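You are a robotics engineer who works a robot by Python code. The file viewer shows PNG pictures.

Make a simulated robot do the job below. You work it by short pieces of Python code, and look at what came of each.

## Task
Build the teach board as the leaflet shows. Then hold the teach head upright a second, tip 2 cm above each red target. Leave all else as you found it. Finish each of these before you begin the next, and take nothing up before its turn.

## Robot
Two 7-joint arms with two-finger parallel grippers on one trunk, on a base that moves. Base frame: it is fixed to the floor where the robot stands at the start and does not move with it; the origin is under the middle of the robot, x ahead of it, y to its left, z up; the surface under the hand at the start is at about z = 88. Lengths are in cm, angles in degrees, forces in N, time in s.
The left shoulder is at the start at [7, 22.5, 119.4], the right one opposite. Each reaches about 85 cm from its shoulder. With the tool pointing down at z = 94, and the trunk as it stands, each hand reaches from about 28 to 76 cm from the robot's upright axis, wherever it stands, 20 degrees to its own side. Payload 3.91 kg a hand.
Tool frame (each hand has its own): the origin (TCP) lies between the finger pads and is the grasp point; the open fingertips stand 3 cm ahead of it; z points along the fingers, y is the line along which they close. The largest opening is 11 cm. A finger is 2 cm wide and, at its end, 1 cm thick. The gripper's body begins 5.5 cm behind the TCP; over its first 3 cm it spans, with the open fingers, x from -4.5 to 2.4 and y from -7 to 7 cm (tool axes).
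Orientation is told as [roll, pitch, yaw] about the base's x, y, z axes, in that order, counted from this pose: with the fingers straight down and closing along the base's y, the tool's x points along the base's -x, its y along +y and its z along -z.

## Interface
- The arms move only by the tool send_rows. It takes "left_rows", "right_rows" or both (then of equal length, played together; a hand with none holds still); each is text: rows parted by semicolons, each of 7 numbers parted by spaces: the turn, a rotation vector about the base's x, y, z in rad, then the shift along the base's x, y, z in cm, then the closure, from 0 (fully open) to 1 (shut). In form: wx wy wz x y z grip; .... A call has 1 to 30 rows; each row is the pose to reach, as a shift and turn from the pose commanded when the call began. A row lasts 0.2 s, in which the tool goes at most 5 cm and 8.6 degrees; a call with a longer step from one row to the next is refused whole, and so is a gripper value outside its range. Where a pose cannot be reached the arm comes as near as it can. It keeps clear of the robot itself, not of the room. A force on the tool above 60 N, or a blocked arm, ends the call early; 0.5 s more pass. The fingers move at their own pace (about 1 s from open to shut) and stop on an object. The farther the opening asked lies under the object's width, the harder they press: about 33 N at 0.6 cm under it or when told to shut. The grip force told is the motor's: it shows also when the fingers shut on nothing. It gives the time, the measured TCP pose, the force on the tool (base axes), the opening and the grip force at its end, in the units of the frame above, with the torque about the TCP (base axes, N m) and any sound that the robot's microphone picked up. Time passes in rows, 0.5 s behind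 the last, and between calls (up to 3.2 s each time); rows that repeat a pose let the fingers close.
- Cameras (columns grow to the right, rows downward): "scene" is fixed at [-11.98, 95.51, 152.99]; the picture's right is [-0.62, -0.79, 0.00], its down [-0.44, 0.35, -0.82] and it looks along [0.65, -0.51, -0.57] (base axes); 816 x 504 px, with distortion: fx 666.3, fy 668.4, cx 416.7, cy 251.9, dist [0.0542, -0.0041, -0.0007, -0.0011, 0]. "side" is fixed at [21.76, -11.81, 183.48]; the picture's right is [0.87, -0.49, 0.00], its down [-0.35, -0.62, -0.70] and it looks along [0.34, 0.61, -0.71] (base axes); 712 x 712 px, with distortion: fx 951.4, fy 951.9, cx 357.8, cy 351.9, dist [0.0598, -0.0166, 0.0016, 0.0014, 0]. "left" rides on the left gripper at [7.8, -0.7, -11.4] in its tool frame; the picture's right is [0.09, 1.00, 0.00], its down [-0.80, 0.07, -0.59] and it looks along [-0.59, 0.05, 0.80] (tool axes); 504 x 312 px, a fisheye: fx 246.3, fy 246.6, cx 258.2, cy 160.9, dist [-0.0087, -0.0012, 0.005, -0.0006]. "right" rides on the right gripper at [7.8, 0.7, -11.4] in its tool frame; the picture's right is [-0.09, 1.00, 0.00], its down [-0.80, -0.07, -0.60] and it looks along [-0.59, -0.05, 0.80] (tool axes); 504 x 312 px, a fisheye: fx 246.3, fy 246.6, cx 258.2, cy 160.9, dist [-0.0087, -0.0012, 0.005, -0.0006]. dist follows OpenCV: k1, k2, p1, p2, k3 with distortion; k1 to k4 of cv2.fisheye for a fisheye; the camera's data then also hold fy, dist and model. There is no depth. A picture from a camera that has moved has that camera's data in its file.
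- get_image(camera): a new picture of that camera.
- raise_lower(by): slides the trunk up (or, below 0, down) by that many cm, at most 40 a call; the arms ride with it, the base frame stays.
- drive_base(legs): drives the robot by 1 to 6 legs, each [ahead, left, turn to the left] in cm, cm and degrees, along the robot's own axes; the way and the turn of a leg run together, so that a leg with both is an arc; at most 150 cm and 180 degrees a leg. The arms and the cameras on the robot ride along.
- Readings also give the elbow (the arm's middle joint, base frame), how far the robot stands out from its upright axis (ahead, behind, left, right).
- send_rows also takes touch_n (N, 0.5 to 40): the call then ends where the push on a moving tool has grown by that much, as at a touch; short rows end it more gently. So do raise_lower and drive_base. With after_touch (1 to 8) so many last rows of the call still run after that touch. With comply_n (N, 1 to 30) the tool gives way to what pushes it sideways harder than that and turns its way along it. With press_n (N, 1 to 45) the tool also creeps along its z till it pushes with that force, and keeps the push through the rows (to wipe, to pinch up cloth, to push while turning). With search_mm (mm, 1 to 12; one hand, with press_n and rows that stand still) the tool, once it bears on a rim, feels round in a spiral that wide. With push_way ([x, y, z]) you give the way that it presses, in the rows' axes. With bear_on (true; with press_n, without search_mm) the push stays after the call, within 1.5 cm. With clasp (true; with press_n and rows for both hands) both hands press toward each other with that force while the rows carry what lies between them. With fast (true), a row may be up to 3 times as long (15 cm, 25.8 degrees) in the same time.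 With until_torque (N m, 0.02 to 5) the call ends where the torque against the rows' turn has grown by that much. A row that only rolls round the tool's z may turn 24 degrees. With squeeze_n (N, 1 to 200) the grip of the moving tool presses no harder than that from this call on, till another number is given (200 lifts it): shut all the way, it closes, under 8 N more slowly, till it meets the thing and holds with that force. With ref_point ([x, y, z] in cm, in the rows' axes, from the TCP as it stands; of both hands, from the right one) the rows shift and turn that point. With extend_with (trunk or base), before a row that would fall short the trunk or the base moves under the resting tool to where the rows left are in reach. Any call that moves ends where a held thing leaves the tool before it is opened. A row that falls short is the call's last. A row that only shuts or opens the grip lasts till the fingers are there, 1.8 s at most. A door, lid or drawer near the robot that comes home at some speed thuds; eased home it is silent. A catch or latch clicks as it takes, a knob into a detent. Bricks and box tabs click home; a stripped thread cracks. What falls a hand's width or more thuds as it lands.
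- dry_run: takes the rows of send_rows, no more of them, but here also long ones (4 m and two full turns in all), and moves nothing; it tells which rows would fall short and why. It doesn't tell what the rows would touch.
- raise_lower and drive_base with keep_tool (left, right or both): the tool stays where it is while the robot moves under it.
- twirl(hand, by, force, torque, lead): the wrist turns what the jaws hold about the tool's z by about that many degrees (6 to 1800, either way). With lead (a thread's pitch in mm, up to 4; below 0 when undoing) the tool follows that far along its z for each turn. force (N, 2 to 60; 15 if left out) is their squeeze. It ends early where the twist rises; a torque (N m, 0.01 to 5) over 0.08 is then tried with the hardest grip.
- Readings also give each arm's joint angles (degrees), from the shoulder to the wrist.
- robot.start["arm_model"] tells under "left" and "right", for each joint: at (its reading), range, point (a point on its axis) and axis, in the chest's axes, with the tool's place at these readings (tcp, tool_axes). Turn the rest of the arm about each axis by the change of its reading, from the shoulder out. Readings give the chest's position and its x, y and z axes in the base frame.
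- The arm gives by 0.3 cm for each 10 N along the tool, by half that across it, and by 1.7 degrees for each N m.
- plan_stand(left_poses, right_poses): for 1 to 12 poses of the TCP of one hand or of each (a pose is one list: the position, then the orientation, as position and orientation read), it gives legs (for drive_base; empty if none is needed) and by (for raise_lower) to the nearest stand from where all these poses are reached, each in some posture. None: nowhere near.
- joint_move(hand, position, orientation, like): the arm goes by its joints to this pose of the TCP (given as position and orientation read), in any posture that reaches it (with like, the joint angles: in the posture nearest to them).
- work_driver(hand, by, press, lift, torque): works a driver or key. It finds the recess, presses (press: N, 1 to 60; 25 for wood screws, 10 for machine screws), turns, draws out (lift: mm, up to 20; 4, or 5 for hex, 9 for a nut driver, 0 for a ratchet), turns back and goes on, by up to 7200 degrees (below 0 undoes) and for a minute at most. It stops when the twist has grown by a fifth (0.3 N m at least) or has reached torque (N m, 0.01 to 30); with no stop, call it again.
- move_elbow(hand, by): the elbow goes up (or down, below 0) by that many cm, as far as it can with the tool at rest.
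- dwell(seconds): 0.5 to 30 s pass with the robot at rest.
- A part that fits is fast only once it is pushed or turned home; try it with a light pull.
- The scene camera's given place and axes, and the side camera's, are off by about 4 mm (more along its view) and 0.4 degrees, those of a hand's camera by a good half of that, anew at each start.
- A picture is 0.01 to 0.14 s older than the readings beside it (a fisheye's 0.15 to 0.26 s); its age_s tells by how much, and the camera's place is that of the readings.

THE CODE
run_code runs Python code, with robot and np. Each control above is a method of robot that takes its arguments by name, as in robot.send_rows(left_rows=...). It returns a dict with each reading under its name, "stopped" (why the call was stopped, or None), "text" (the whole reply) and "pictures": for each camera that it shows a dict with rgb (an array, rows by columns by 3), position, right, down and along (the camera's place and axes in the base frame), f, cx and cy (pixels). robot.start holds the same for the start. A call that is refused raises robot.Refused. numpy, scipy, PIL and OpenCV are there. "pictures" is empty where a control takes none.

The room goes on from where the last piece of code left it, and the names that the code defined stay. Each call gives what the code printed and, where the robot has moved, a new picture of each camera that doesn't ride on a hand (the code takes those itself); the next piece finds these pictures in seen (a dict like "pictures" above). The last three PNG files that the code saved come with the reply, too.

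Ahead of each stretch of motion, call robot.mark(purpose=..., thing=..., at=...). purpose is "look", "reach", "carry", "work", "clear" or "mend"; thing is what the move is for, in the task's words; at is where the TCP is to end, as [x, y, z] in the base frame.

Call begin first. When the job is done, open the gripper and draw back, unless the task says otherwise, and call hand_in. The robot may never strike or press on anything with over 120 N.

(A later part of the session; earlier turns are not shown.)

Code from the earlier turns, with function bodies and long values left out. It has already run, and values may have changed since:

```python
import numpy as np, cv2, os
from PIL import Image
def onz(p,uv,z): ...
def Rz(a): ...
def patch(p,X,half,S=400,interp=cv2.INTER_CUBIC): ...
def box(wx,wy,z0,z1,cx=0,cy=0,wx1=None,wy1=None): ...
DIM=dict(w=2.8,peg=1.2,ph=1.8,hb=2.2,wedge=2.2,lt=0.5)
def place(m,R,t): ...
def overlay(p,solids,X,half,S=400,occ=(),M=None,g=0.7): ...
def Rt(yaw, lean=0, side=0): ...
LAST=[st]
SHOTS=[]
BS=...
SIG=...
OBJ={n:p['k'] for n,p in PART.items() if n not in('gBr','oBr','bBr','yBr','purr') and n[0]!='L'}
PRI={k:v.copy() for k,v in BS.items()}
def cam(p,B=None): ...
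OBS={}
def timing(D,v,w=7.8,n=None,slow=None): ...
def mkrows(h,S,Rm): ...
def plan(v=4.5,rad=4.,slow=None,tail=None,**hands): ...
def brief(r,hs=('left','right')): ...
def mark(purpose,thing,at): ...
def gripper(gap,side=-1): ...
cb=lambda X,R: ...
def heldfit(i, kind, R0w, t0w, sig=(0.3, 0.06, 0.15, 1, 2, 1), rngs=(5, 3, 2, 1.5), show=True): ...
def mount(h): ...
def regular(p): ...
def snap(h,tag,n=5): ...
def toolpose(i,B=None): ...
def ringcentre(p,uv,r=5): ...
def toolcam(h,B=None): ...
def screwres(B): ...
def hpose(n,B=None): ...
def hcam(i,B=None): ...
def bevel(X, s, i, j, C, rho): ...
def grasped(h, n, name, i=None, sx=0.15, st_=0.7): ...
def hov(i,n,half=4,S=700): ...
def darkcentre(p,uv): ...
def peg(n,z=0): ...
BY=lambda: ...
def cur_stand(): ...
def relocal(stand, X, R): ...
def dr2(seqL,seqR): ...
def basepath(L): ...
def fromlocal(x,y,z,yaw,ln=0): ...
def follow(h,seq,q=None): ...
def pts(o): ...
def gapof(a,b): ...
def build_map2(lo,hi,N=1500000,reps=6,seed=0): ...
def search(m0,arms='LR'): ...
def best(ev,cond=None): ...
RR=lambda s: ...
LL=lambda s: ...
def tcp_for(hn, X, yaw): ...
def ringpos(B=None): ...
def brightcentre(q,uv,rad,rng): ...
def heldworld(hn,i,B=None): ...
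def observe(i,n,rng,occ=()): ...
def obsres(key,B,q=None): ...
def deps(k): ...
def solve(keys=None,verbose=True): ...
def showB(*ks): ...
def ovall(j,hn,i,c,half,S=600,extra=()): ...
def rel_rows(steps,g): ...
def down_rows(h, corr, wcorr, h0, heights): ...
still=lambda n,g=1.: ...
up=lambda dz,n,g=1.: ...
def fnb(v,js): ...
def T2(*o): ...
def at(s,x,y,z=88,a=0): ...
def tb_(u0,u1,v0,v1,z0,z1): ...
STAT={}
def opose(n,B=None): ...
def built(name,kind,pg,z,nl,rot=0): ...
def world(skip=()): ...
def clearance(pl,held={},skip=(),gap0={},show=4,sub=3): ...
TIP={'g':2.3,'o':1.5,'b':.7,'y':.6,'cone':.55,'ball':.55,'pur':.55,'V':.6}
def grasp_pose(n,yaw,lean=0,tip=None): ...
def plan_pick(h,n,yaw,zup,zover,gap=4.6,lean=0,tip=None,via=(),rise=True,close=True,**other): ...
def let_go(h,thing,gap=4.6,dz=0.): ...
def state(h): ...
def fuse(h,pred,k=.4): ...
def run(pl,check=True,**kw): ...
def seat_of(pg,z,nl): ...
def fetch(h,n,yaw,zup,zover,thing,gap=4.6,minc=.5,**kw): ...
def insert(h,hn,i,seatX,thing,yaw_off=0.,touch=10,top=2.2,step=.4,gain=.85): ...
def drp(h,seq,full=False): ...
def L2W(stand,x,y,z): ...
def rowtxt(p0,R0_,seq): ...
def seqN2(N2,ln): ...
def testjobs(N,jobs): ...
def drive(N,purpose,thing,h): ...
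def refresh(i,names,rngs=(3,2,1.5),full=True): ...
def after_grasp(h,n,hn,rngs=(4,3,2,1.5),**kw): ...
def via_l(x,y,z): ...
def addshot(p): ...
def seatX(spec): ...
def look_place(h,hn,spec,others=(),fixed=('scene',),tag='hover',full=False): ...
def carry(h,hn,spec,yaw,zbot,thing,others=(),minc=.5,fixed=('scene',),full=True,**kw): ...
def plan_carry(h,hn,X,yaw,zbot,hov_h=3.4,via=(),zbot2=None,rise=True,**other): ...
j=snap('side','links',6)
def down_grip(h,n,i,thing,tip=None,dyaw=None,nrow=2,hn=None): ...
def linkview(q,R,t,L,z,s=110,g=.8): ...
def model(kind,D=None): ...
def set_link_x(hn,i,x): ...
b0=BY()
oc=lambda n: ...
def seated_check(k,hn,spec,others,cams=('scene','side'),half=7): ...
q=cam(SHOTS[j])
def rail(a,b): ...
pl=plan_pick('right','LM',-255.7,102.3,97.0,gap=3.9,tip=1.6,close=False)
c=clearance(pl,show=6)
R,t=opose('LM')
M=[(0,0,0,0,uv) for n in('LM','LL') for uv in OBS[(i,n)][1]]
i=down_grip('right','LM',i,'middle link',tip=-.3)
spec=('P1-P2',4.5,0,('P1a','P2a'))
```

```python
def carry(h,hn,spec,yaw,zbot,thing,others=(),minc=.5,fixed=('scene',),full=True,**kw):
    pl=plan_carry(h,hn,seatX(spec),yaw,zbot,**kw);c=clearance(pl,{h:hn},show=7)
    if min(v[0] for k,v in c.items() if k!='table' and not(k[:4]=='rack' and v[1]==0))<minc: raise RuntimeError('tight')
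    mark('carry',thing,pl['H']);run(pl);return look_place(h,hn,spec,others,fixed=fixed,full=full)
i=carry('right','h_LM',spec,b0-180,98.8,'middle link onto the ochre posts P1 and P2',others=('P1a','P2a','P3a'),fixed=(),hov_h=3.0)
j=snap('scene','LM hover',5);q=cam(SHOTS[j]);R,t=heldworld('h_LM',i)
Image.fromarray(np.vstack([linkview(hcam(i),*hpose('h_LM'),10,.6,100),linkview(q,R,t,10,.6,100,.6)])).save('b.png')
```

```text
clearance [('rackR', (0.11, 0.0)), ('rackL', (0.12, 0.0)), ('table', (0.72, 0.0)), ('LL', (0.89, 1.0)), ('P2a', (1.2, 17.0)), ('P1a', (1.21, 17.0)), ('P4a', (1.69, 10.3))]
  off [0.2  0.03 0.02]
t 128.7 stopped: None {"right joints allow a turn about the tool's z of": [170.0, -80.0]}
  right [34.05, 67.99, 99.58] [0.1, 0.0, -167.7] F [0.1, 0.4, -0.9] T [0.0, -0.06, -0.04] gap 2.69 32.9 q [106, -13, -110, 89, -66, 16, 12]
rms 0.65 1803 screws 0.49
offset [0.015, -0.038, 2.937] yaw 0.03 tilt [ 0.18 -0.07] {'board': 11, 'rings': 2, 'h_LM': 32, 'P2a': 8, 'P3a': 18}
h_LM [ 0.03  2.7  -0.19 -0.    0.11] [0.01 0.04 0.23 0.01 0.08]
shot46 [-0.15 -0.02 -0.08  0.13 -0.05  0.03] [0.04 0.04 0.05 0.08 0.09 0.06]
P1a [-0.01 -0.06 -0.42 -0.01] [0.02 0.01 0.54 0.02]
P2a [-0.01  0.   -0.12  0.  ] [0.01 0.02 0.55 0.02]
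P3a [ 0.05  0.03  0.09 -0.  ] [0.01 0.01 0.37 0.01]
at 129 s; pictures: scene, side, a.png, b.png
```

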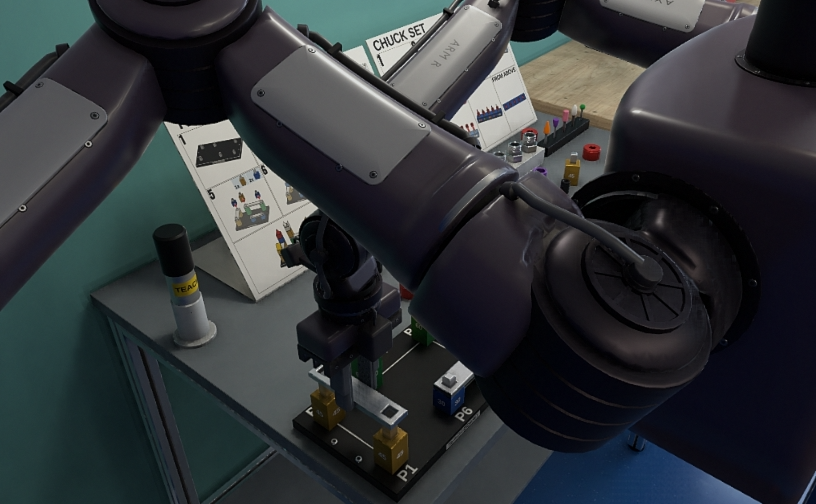

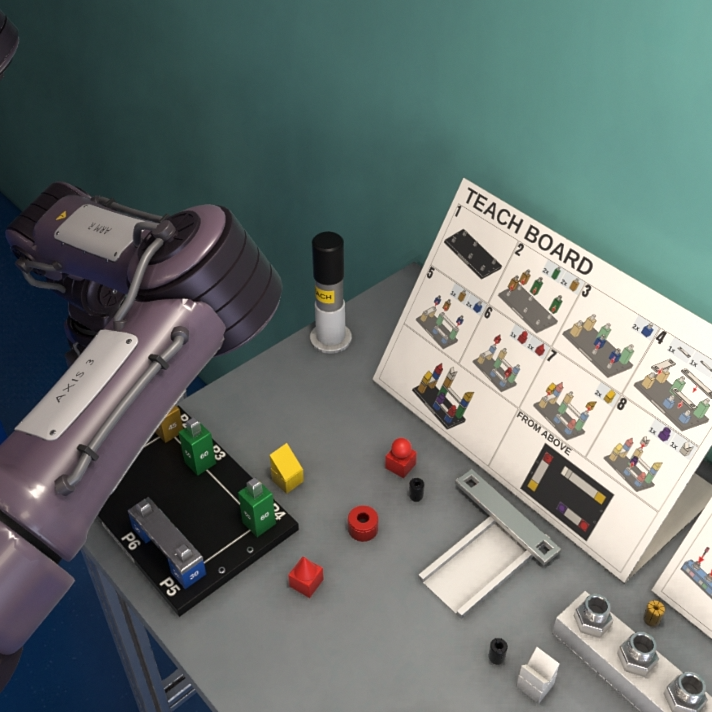

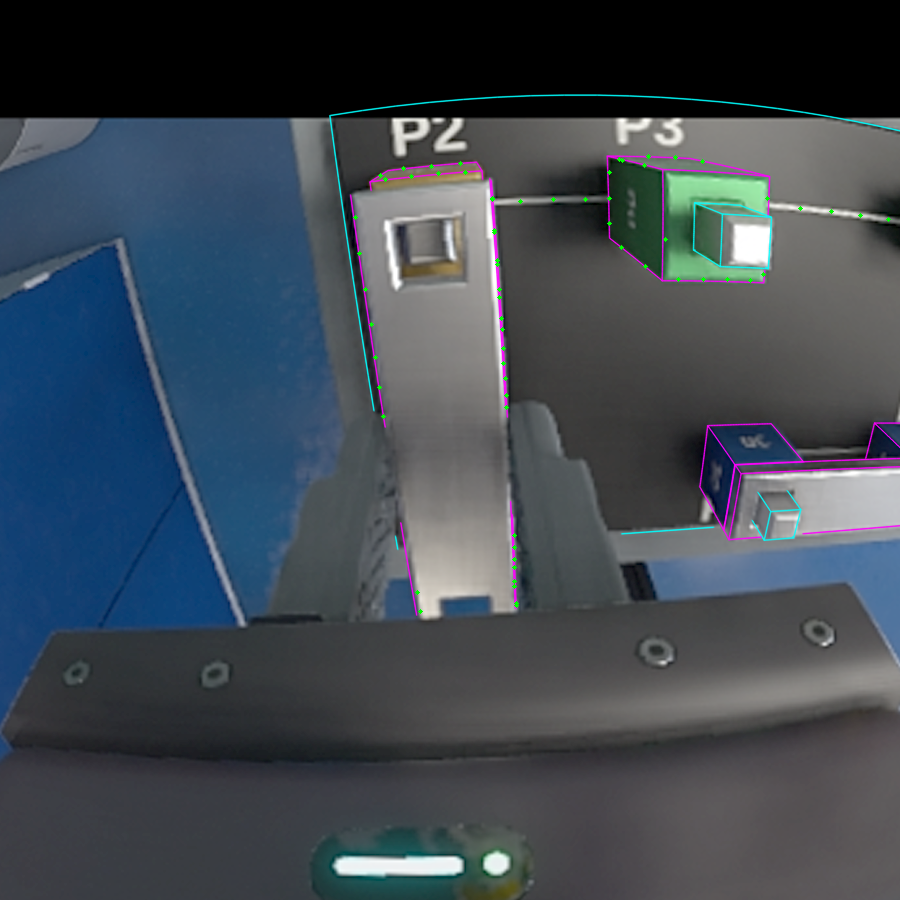

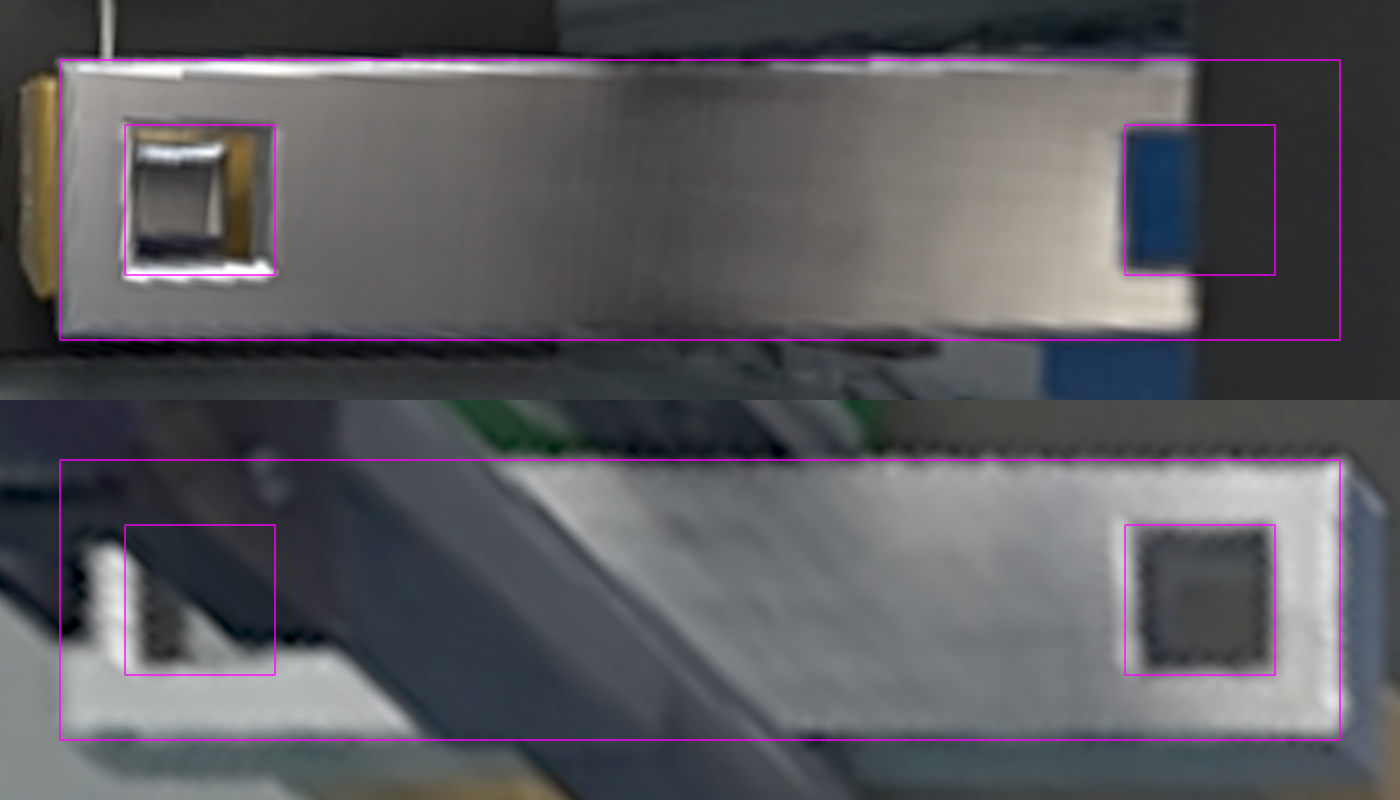

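```python
d=insert('right','h_LM',i,seatX(spec),'middle link onto the ochre posts P1 and P2')
k=snap('right','LM seated');seated_check(k,'h_LM',spec,('P2a','P3a','P6a'),cams=('scene',))
Image.fromarray(hov(k,'h_LM',7.5,900)).save('b.png')
```

```text
t 131.0 stopped in row 8 (right hand): F [1.2, -0.5, 0.2] T [0.01, 0.02, 0.01] gap 2.69 {}
from seat [0.07 0.17 0.32]
offset [0.077 0.057 0.21 ] {'board': 15, 'P2a': 10, 'P3a': 22, 'P6a': 10}
shot48 [-0.04 -0.12 -0.04  0.12 -0.01 -0.04] [0.01 0.01 0.03 0.06 0.07 0.05]
at 131 s; pictures: scene, side, a.png, b.png
```

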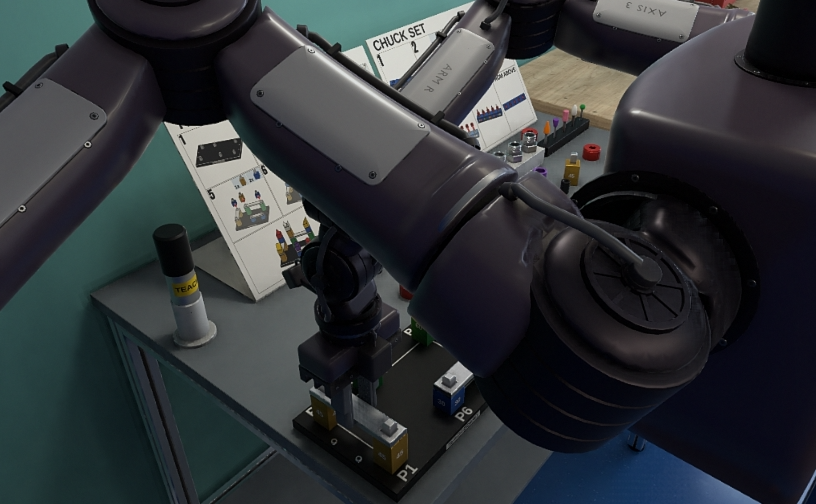

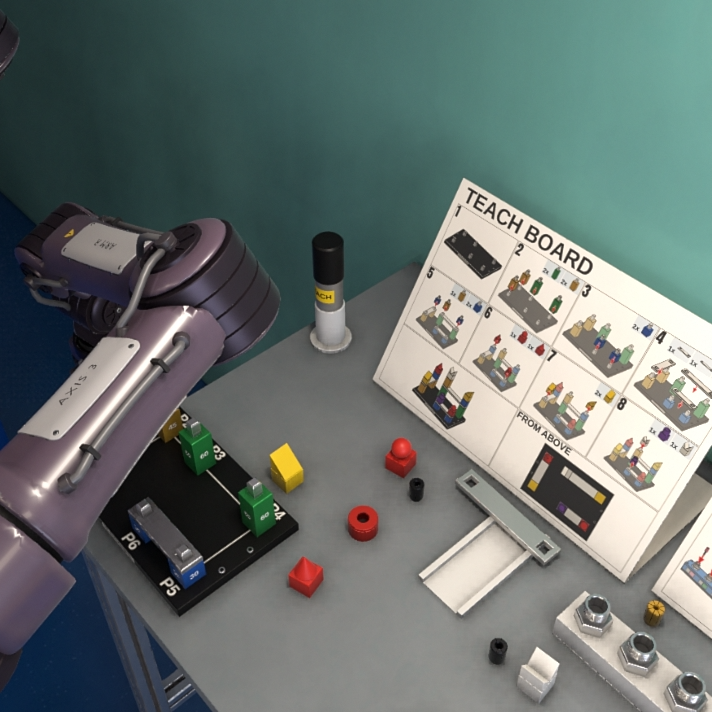

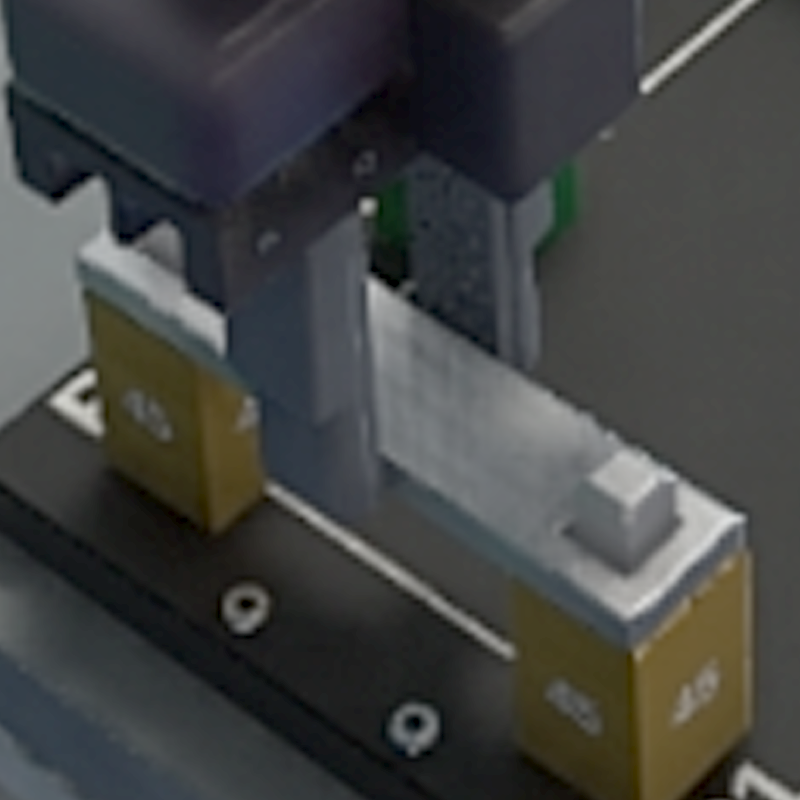

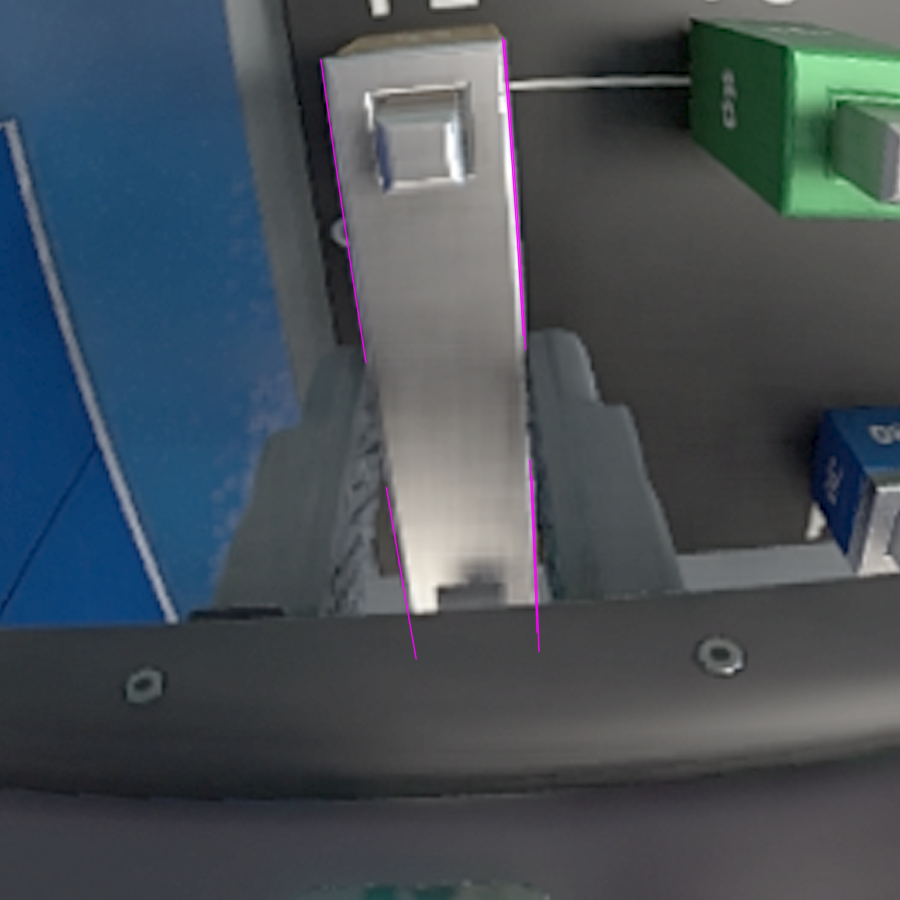

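```python
let_go('right','middle link on P1 and P2',4.0)
DIM['lt']=.8;BS['lt'][0]=PRI['lt'][0]=.8;SIG['lt']=[.02]
for n in('LS','LM','LL','h_LS','h_LM'):
    for key in [key for key in OBS if key[1]==n]:OBS.pop(key)
BS['LL'][3]=PRI['LL'][3]=.92
built('LMb','L10','P1-P2',4.5,0,0)
BS['LL'][:2]-=.1*Rz(BS['LL'][2])[:2,0];PRI['LL'][:3]=BS['LL'][:3]
# grip 1.3 cm off the middle, so that the fingers miss the left rail
def grasp_pose(n,yaw,lean=0,tip=None):
    R,t=opose(n);tip=TIP[OBJ[n]] if tip is None else tip;Rm=Rt(yaw,lean);t=t+R[:,0]*GOFF.get(n,0)
    return t+[0,0,tip+np.sin(np.radians(abs(lean)))]-3*Rm[:,2]+(Rz(yaw)@[1.3*np.sin(np.radians(lean)),0,0])
GOFF={'LL':-1.3}
yl=BS['LL'][2]-360
pl=plan_pick('right','LL',yl,102.3,97.5,gap=4.0,tip=1.8,close=False);c=clearance(pl,show=7);print(pl['n'],pl['G'])
assert min(v[0] for k,v in c.items() if k not in('table','LMb'))>.5
print(robot.dry_run(**pl['rows'])['text'][:300])
pl2=plan_pick('right','LL',yl,102.3,97.5,gap=4.0,tip=-.15,close=False);c=clearance(pl2,show=7)
```

```text
t 131.9 stopped: None {'left_mean force': [0.3, -0.02, 0.17], 'right_mean force': [0.45, -0.18, 0.89], "right joints allow a turn about the tool's z of": [170.0, -70.0]}
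  right [33.9, 68.13, 96.86] [0.1, -0.1, -167.7] F [0.2, -0.1, -0.7] T [0.01, 0.01, 0.02] gap 4.01 0.1 q [103, -14, -113, 88, -64, 14, 11]
clearance [('LMb', (0.6, 1.0)), ('LL', (1.0, 18.0)), ('P3a', (1.02, 5.3)), ('rackL', (1.72, 18.0)), ('leaflet', (1.83, 18.0)), ('P4a', (2.04, 7.3)), ('yA', (2.07, 7.0))]
18 [69.30463017 36.08637552 93.61567555]
every row is in reach
clearance [('rackL', (0.46, 18.0)), ('LMb', (0.6, 1.0)), ('LL', (0.6, 19.0)), ('table', (0.67, 19.0)), ('leaflet', (0.87, 19.0)), ('P3a', (0.97, 5.7)), ('yA', (2.05, 7.3))]
at 132 s; pictures: scene, side
```

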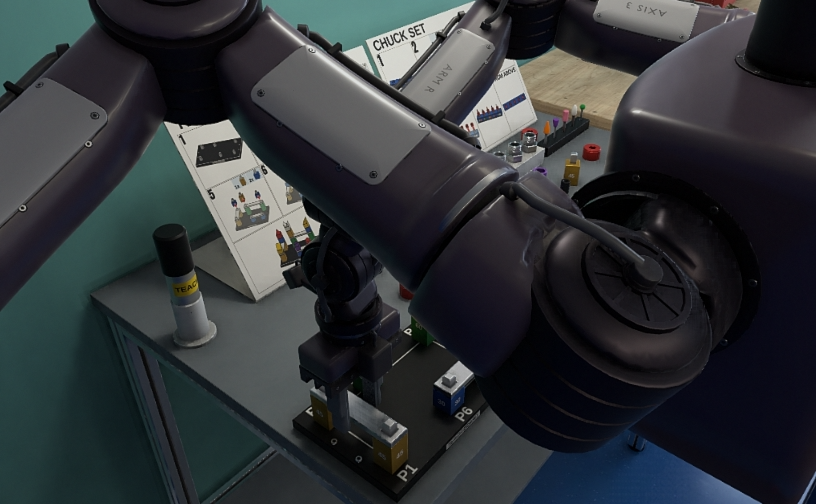

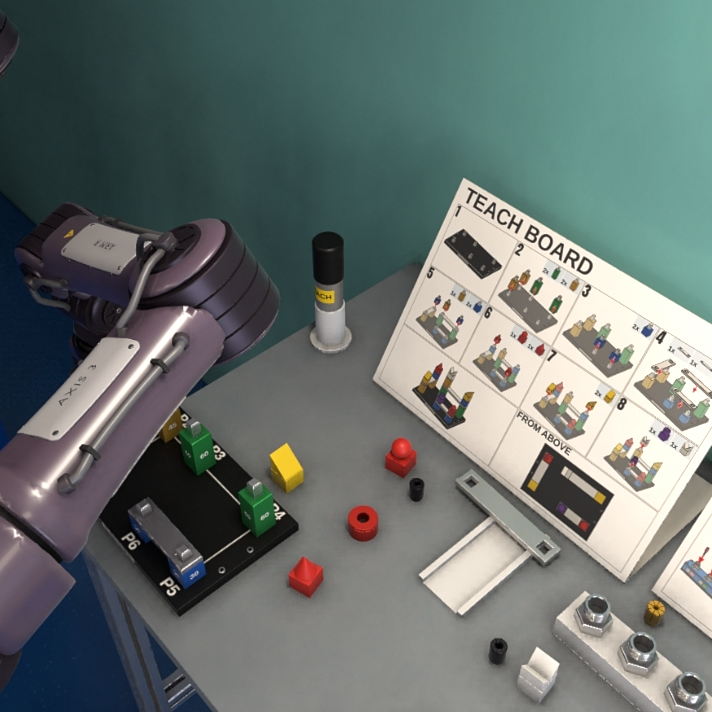

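```python
pl=plan_pick('right','LL',yl,103.2,97.5,gap=4.0,tip=1.8,close=False);c=clearance(pl,show=5)
mark('reach','long link',grasp_pose('LL',yl));run(pl)
i=snap('right','LL hover');OBJ['LL']='L12.0';TIP['L12.0']=-.15;refresh(i,['LL']);showB('LL','shot%d'%i,'zt','lt')
print(toolpose(i)[0],LAST[0]['right_position'],pl['G'])
R,t=opose('LL');M=[(0,0,0,0,uv) for n in('LL',) for uv in OBS[(i,n)][1]]
Image.fromarray(overlay(cam(SHOTS[i]),place(model('L12'),R,t)+[STAT['rackL'],STAT['rackR'],STAT['leaflet']],t,10,1000,M=M,g=.7)).save('a.png')
Image.fromarray(linkview(cam(SHOTS[i]),R,t,12,.8,90)).save('b.png')
```

```text
clearance [('LMb', (0.6, 1.0)), ('LL', (1.0, 18.0)), ('P3a', (1.63, 5.7)), ('rackL', (1.72, 18.0)), ('leaflet', (1.83, 18.0))]
  off [ 0.03 -0.05 -0.09]
t 136.5 stopped: None {"right joints allow a turn about the tool's z of": [170.0, -220.0]}
  right [69.33, 36.04, 93.53] [-0.1, 0.3, 99.3] F [0.4, -0.1, 0.7] T [-0.01, -0.04, 0.02] gap 4.01 0.0 q [90, 14, -124, 36, -68, 26, 29]
rms 0.62 1650 screws 0.53
LL [69.09 37.37 99.53  0.93] [0.07 0.15 0.15 0.09]
shot50 [ 0.   -0.   -0.   -0.02 -0.01 -0.  ] [0.07 0.08 0.07 0.1  0.1  0.1 ]
zt [87.88] [0.04]
lt [0.8] [0.02]
[69.3035465  36.09506802 93.56666602] [69.33, 36.04, 93.53] [69.30463017 36.08637552 93.61567555]
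at 136 s; pictures: scene, side, a.png, b.png
```

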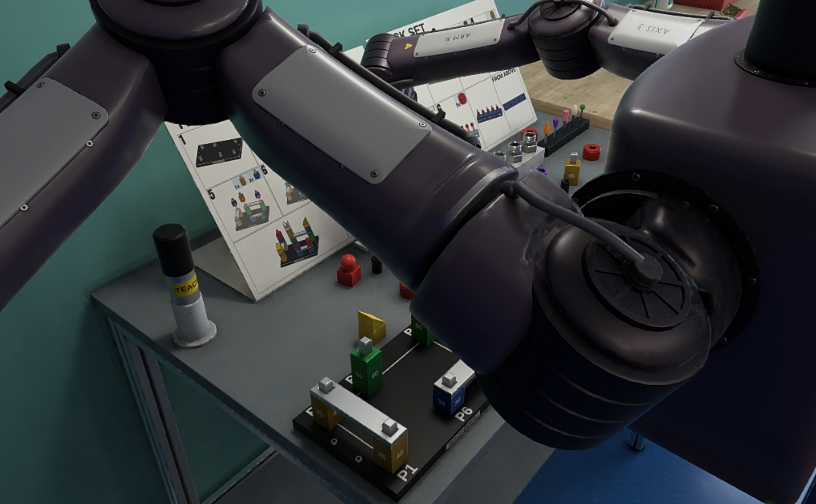

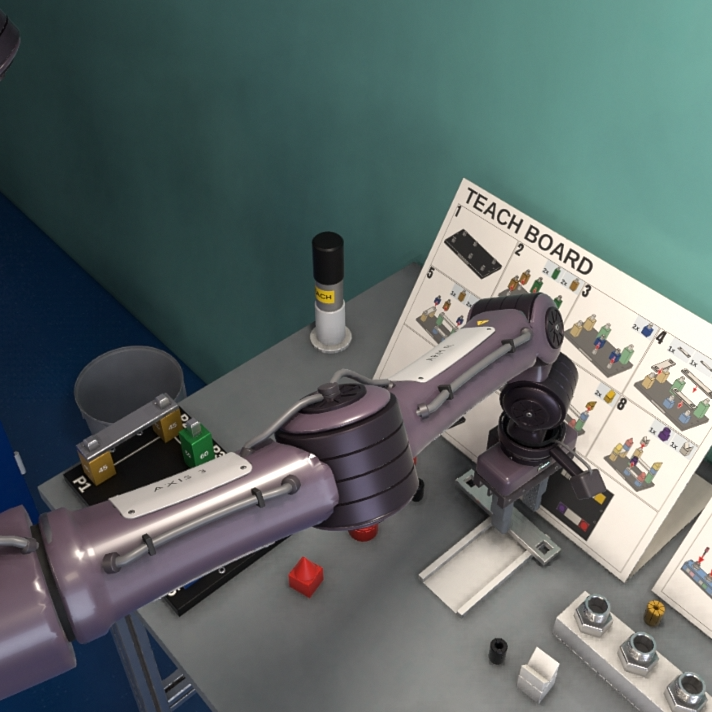

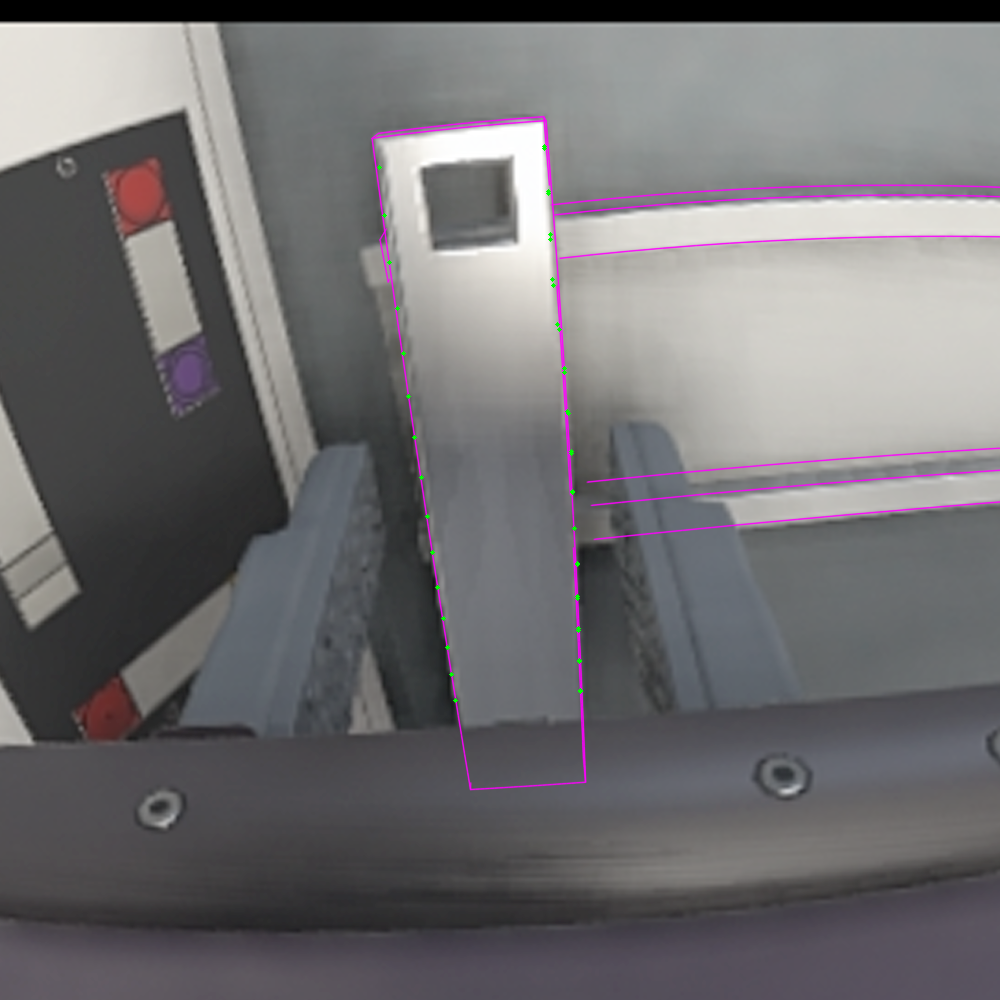

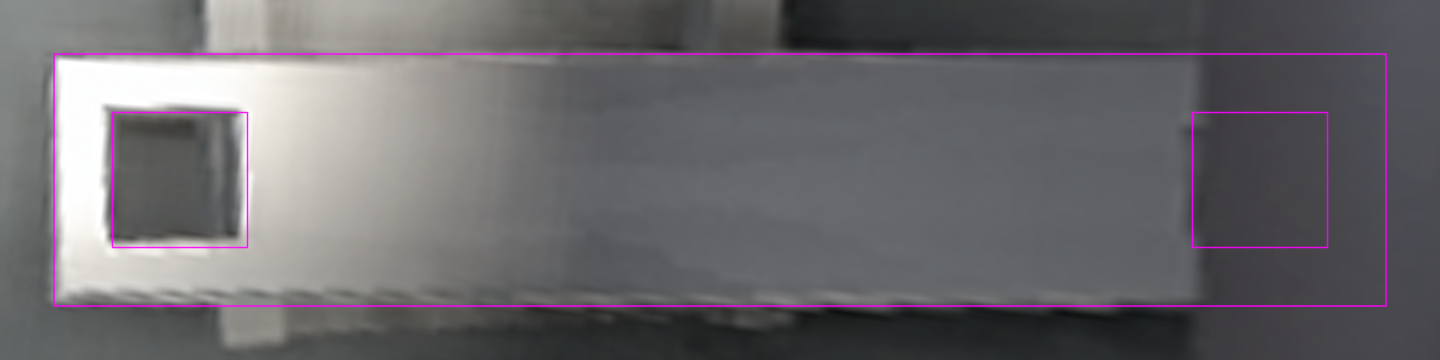

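```python
q=cam(SHOTS[i]);im,T=patch(q,t,10,1000);Ti=np.linalg.inv(np.vstack([T,[0,0,1]]))
foot=[onz(q,(Ti@[a,b,1])[:2],87.9) for a,b in[(222,30),(262,230),(318,445),(388,728)]]
G=grasp_pose('LL',yl);print([np.round(R.T@(f-G),2)[:2] for f in foot])
assert min(abs((R.T@(f-G))[1]) for f in foot)>3.35
i=down_grip('right','LL',i,'long link',tip=-.12)
Image.fromarray(linkview(hcam(i),*hpose('h_LL'),12,.8,90)).save('a.png')
```

```text
[array([-8.47, -4.07]), array([-4.51, -3.95]), array([ 0.13, -3.67]), array([ 8.09, -3.49])]
move [-0.   -0.01 -1.88] turn 0.22
t 138.0 stopped: None {"right joints allow a turn about the tool's z of": [160.0, -220.0]}
  right [69.23, 36.11, 91.78] [-0.4, 0.1, 99.9] F [0.3, -0.8, -0.5] T [-0.02, -0.01, 0.02] gap 2.72 32.9 q [88, 13, -124, 34, -66, 26, 29]
h_LL start [-1.26  2.87 -0.03  0.    0.  ] y was 0.02 rot 360
h_LL [-1.25  2.92 -0.18 -0.03 -0.06] [0.25 0.05 0.24 0.01 0.1 ]
at 138 s; pictures: scene, side, b.png, a.png
```

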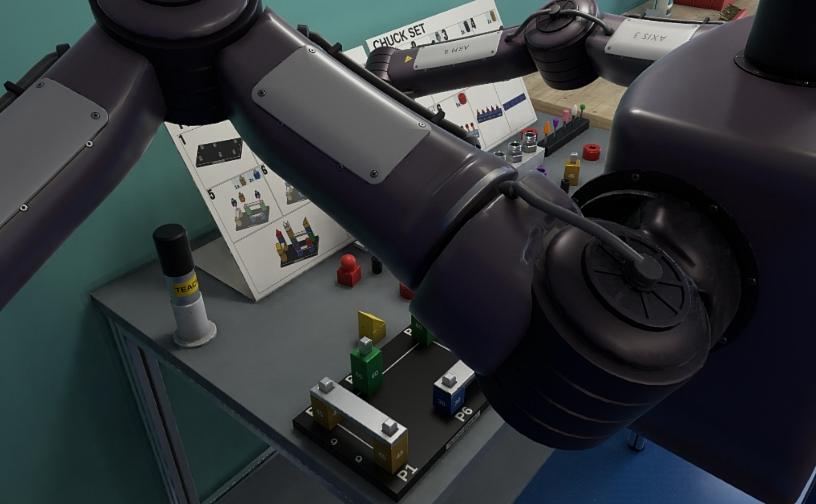

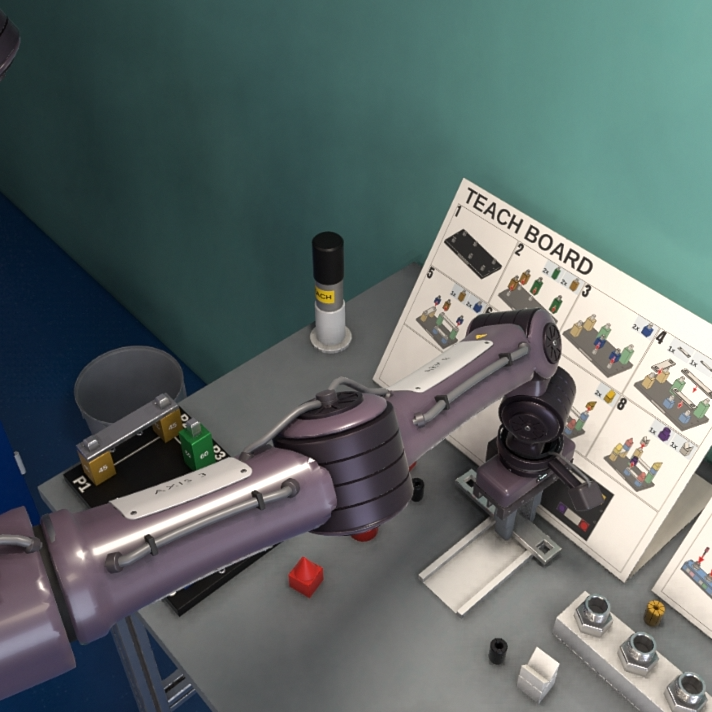

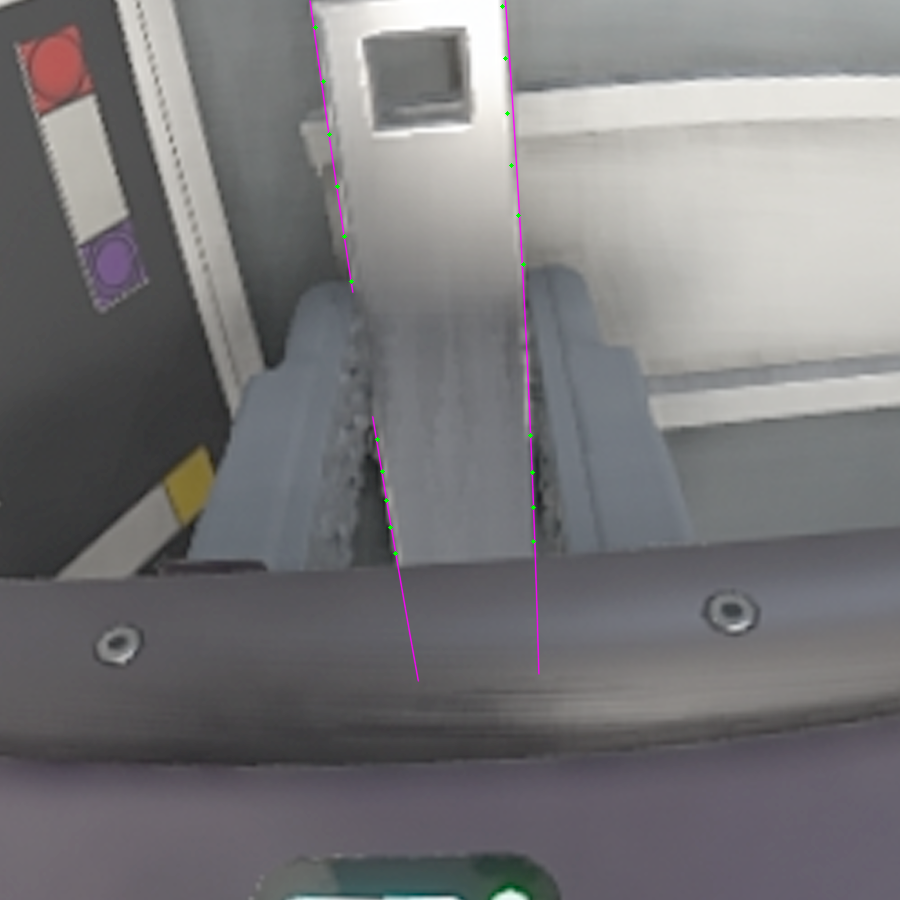

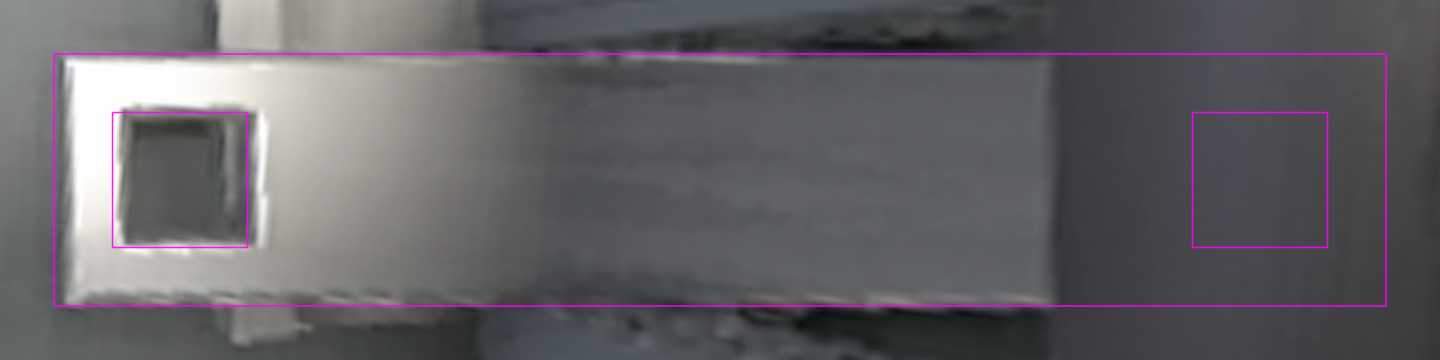

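```python
set_link_x('h_LL',i,-1.375)
spec=('P3-P4',6,0,('P3a','P4a'))
i=carry('right','h_LL',spec,b0-270,99.0,'long link onto the green posts P3 and P4',others=('P4a','P3a','P5a','P6a'),fixed=(),hov_h=3.0)
j=snap('scene','LL hover',5);q=cam(SHOTS[j]);R,t=heldworld('h_LL',i)
Image.fromarray(np.vstack([linkview(hcam(i),*hpose('h_LL'),12,.8,90),linkview(q,R,t,12,.8,90,.6)])).save('b.png')
```

```text
h_LL [-1.37  2.92 -0.17 -0.03 -0.06] [0.01 0.05 0.24 0.01 0.1 ]
clearance [('rackL', (-0.14, 0.0)), ('rackR', (-0.14, 0.0)), ('table', (0.68, 0.0)), ('P4a', (1.21, 13.0)), ('P3a', (1.21, 13.0)), ('leaflet', (1.4, 0.0)), ('yA', (3.39, 9.7))]
  off [0.05 0.37 0.04]
t 141.7 stopped: None {"right joints allow a turn about the tool's z of": [90.0, -280.0]}
  right [41.91, 55.45, 101.33] [0.2, 0.3, 102.4] F [-0.1, 1.0, -0.6] T [-0.05, 0.01, 0.0] gap 2.72 33.0 q [107, 13, -111, 103, -70, 12, 88]
rms 0.62 1721 screws 0.52
offset [-0.075, 0.121, 3.022] yaw -0.12 tilt [0.22 0.13] {'board': 5, 'h_LL': 21, 'P4a': 11, 'P5a': 8, 'P6a': 5}
h_LL [-1.38  2.9  -0.19 -0.02 -0.08] [0.01 0.04 0.23 0.01 0.08]
shot52 [-0.1  -0.11 -0.03 -0.03  0.01 -0.01] [0.03 0.03 0.06 0.09 0.09 0.08]
P4a [ 0.    0.04  0.35 -0.02] [0.01 0.01 0.26 0.02]
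P3a [ 0.05  0.04  0.17 -0.01] [0.01 0.01 0.29 0.01]
P5a [-0.04 -0.02 -0.25 -0.  ] [0.01 0.01 0.42 0.02]
P6a [ 0.   -0.01 -0.34  0.01] [0.02 0.02 1.05 0.02]
at 142 s; pictures: scene, side, a.png, b.png
```

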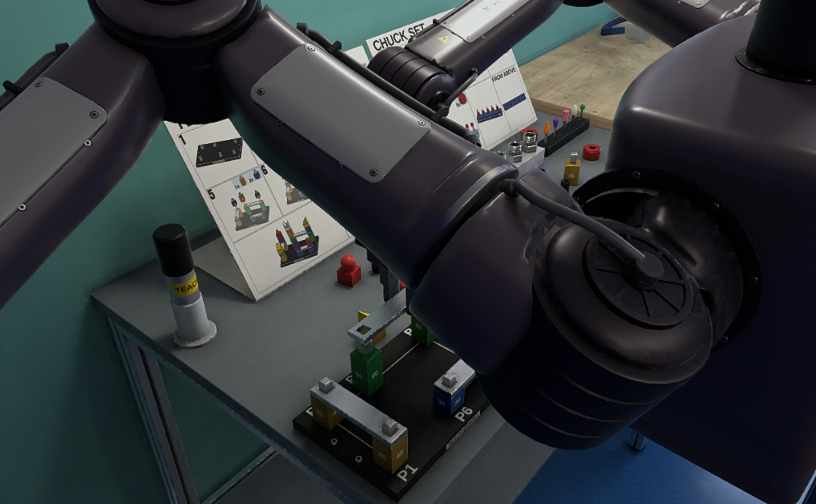

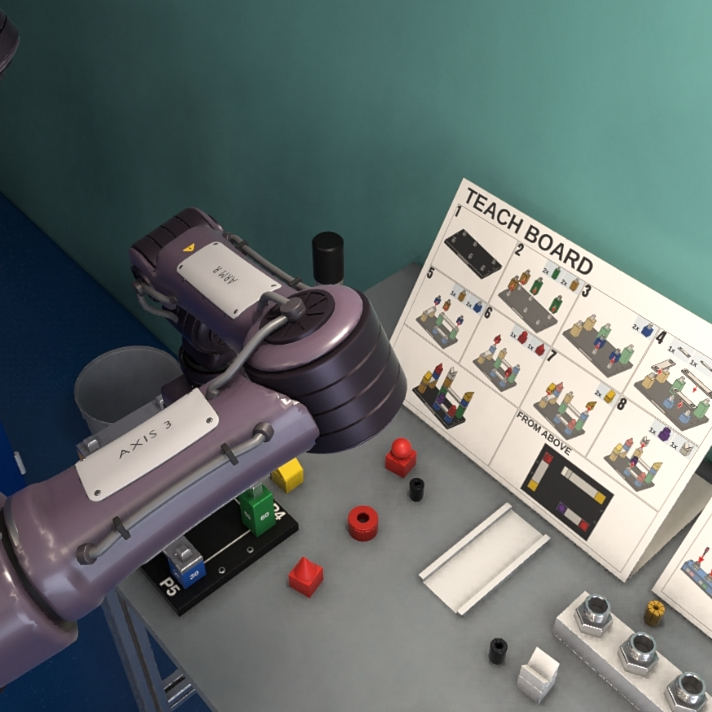

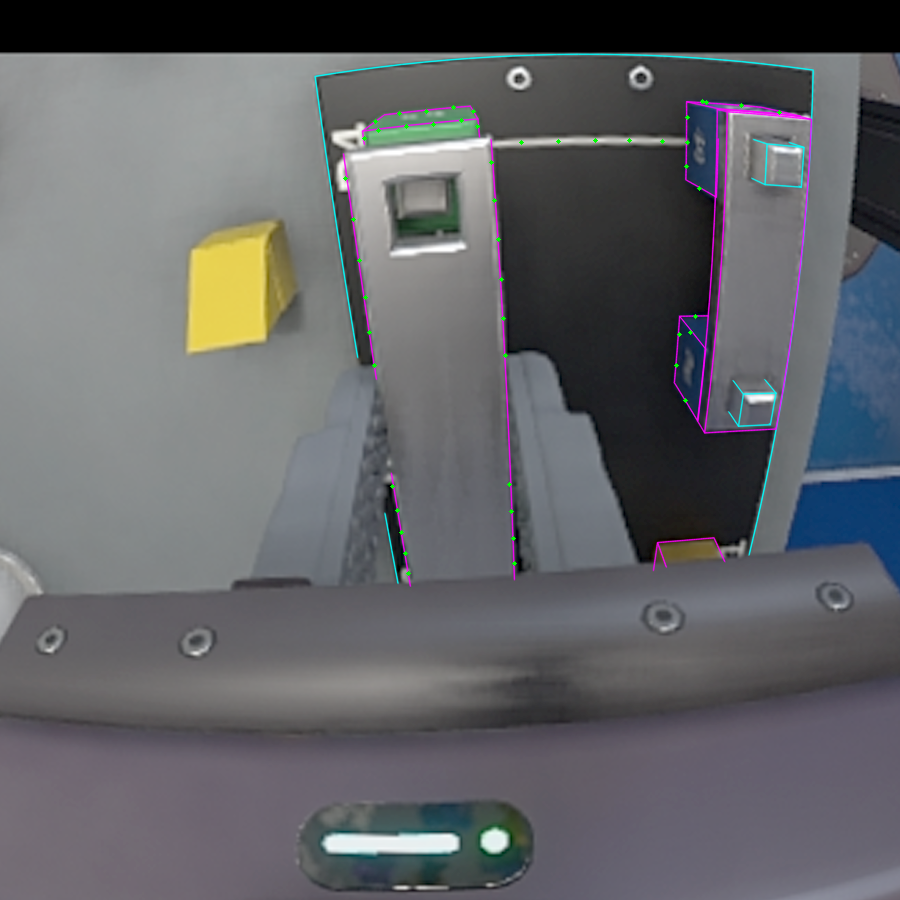

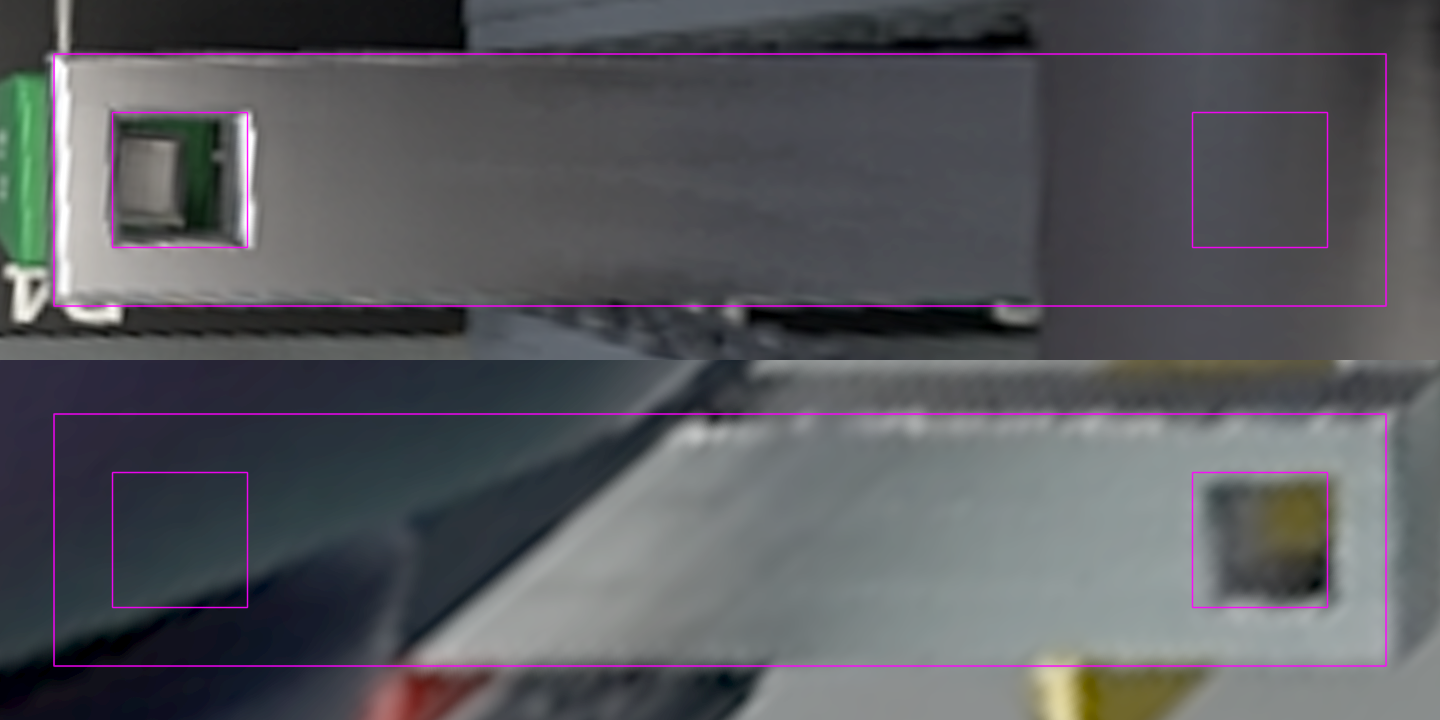

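```python
BS['h_LL'][0]=PRI['h_LL'][0]=-1.40
d=insert('right','h_LL',i,seatX(spec),'long link onto the green posts P3 and P4')
k=snap('right','LL seated');seated_check(k,'h_LL',spec,('P4a','P5a','P6a'),cams=('scene','side'),half=8)
Image.fromarray(hov(k,'h_LL',9,900)).save('b.png')
```

```text
t 144.2 stopped in row 8 (right hand): F [0.6, 1.6, -0.5] T [-0.01, -0.01, 0.0] gap 2.72 {}
from seat [ 0.01 -0.09 -0.04]
offset [ 0.03  -0.03  -0.112] {'board': 6, 'P4a': 9, 'P5a': 11, 'P6a': 6}
shot54 [ 0.    0.02 -0.08  0.02 -0.06  0.06] [0.01 0.02 0.05 0.1  0.09 0.07]
at 144 s; pictures: scene, side, a.png, b.png
```

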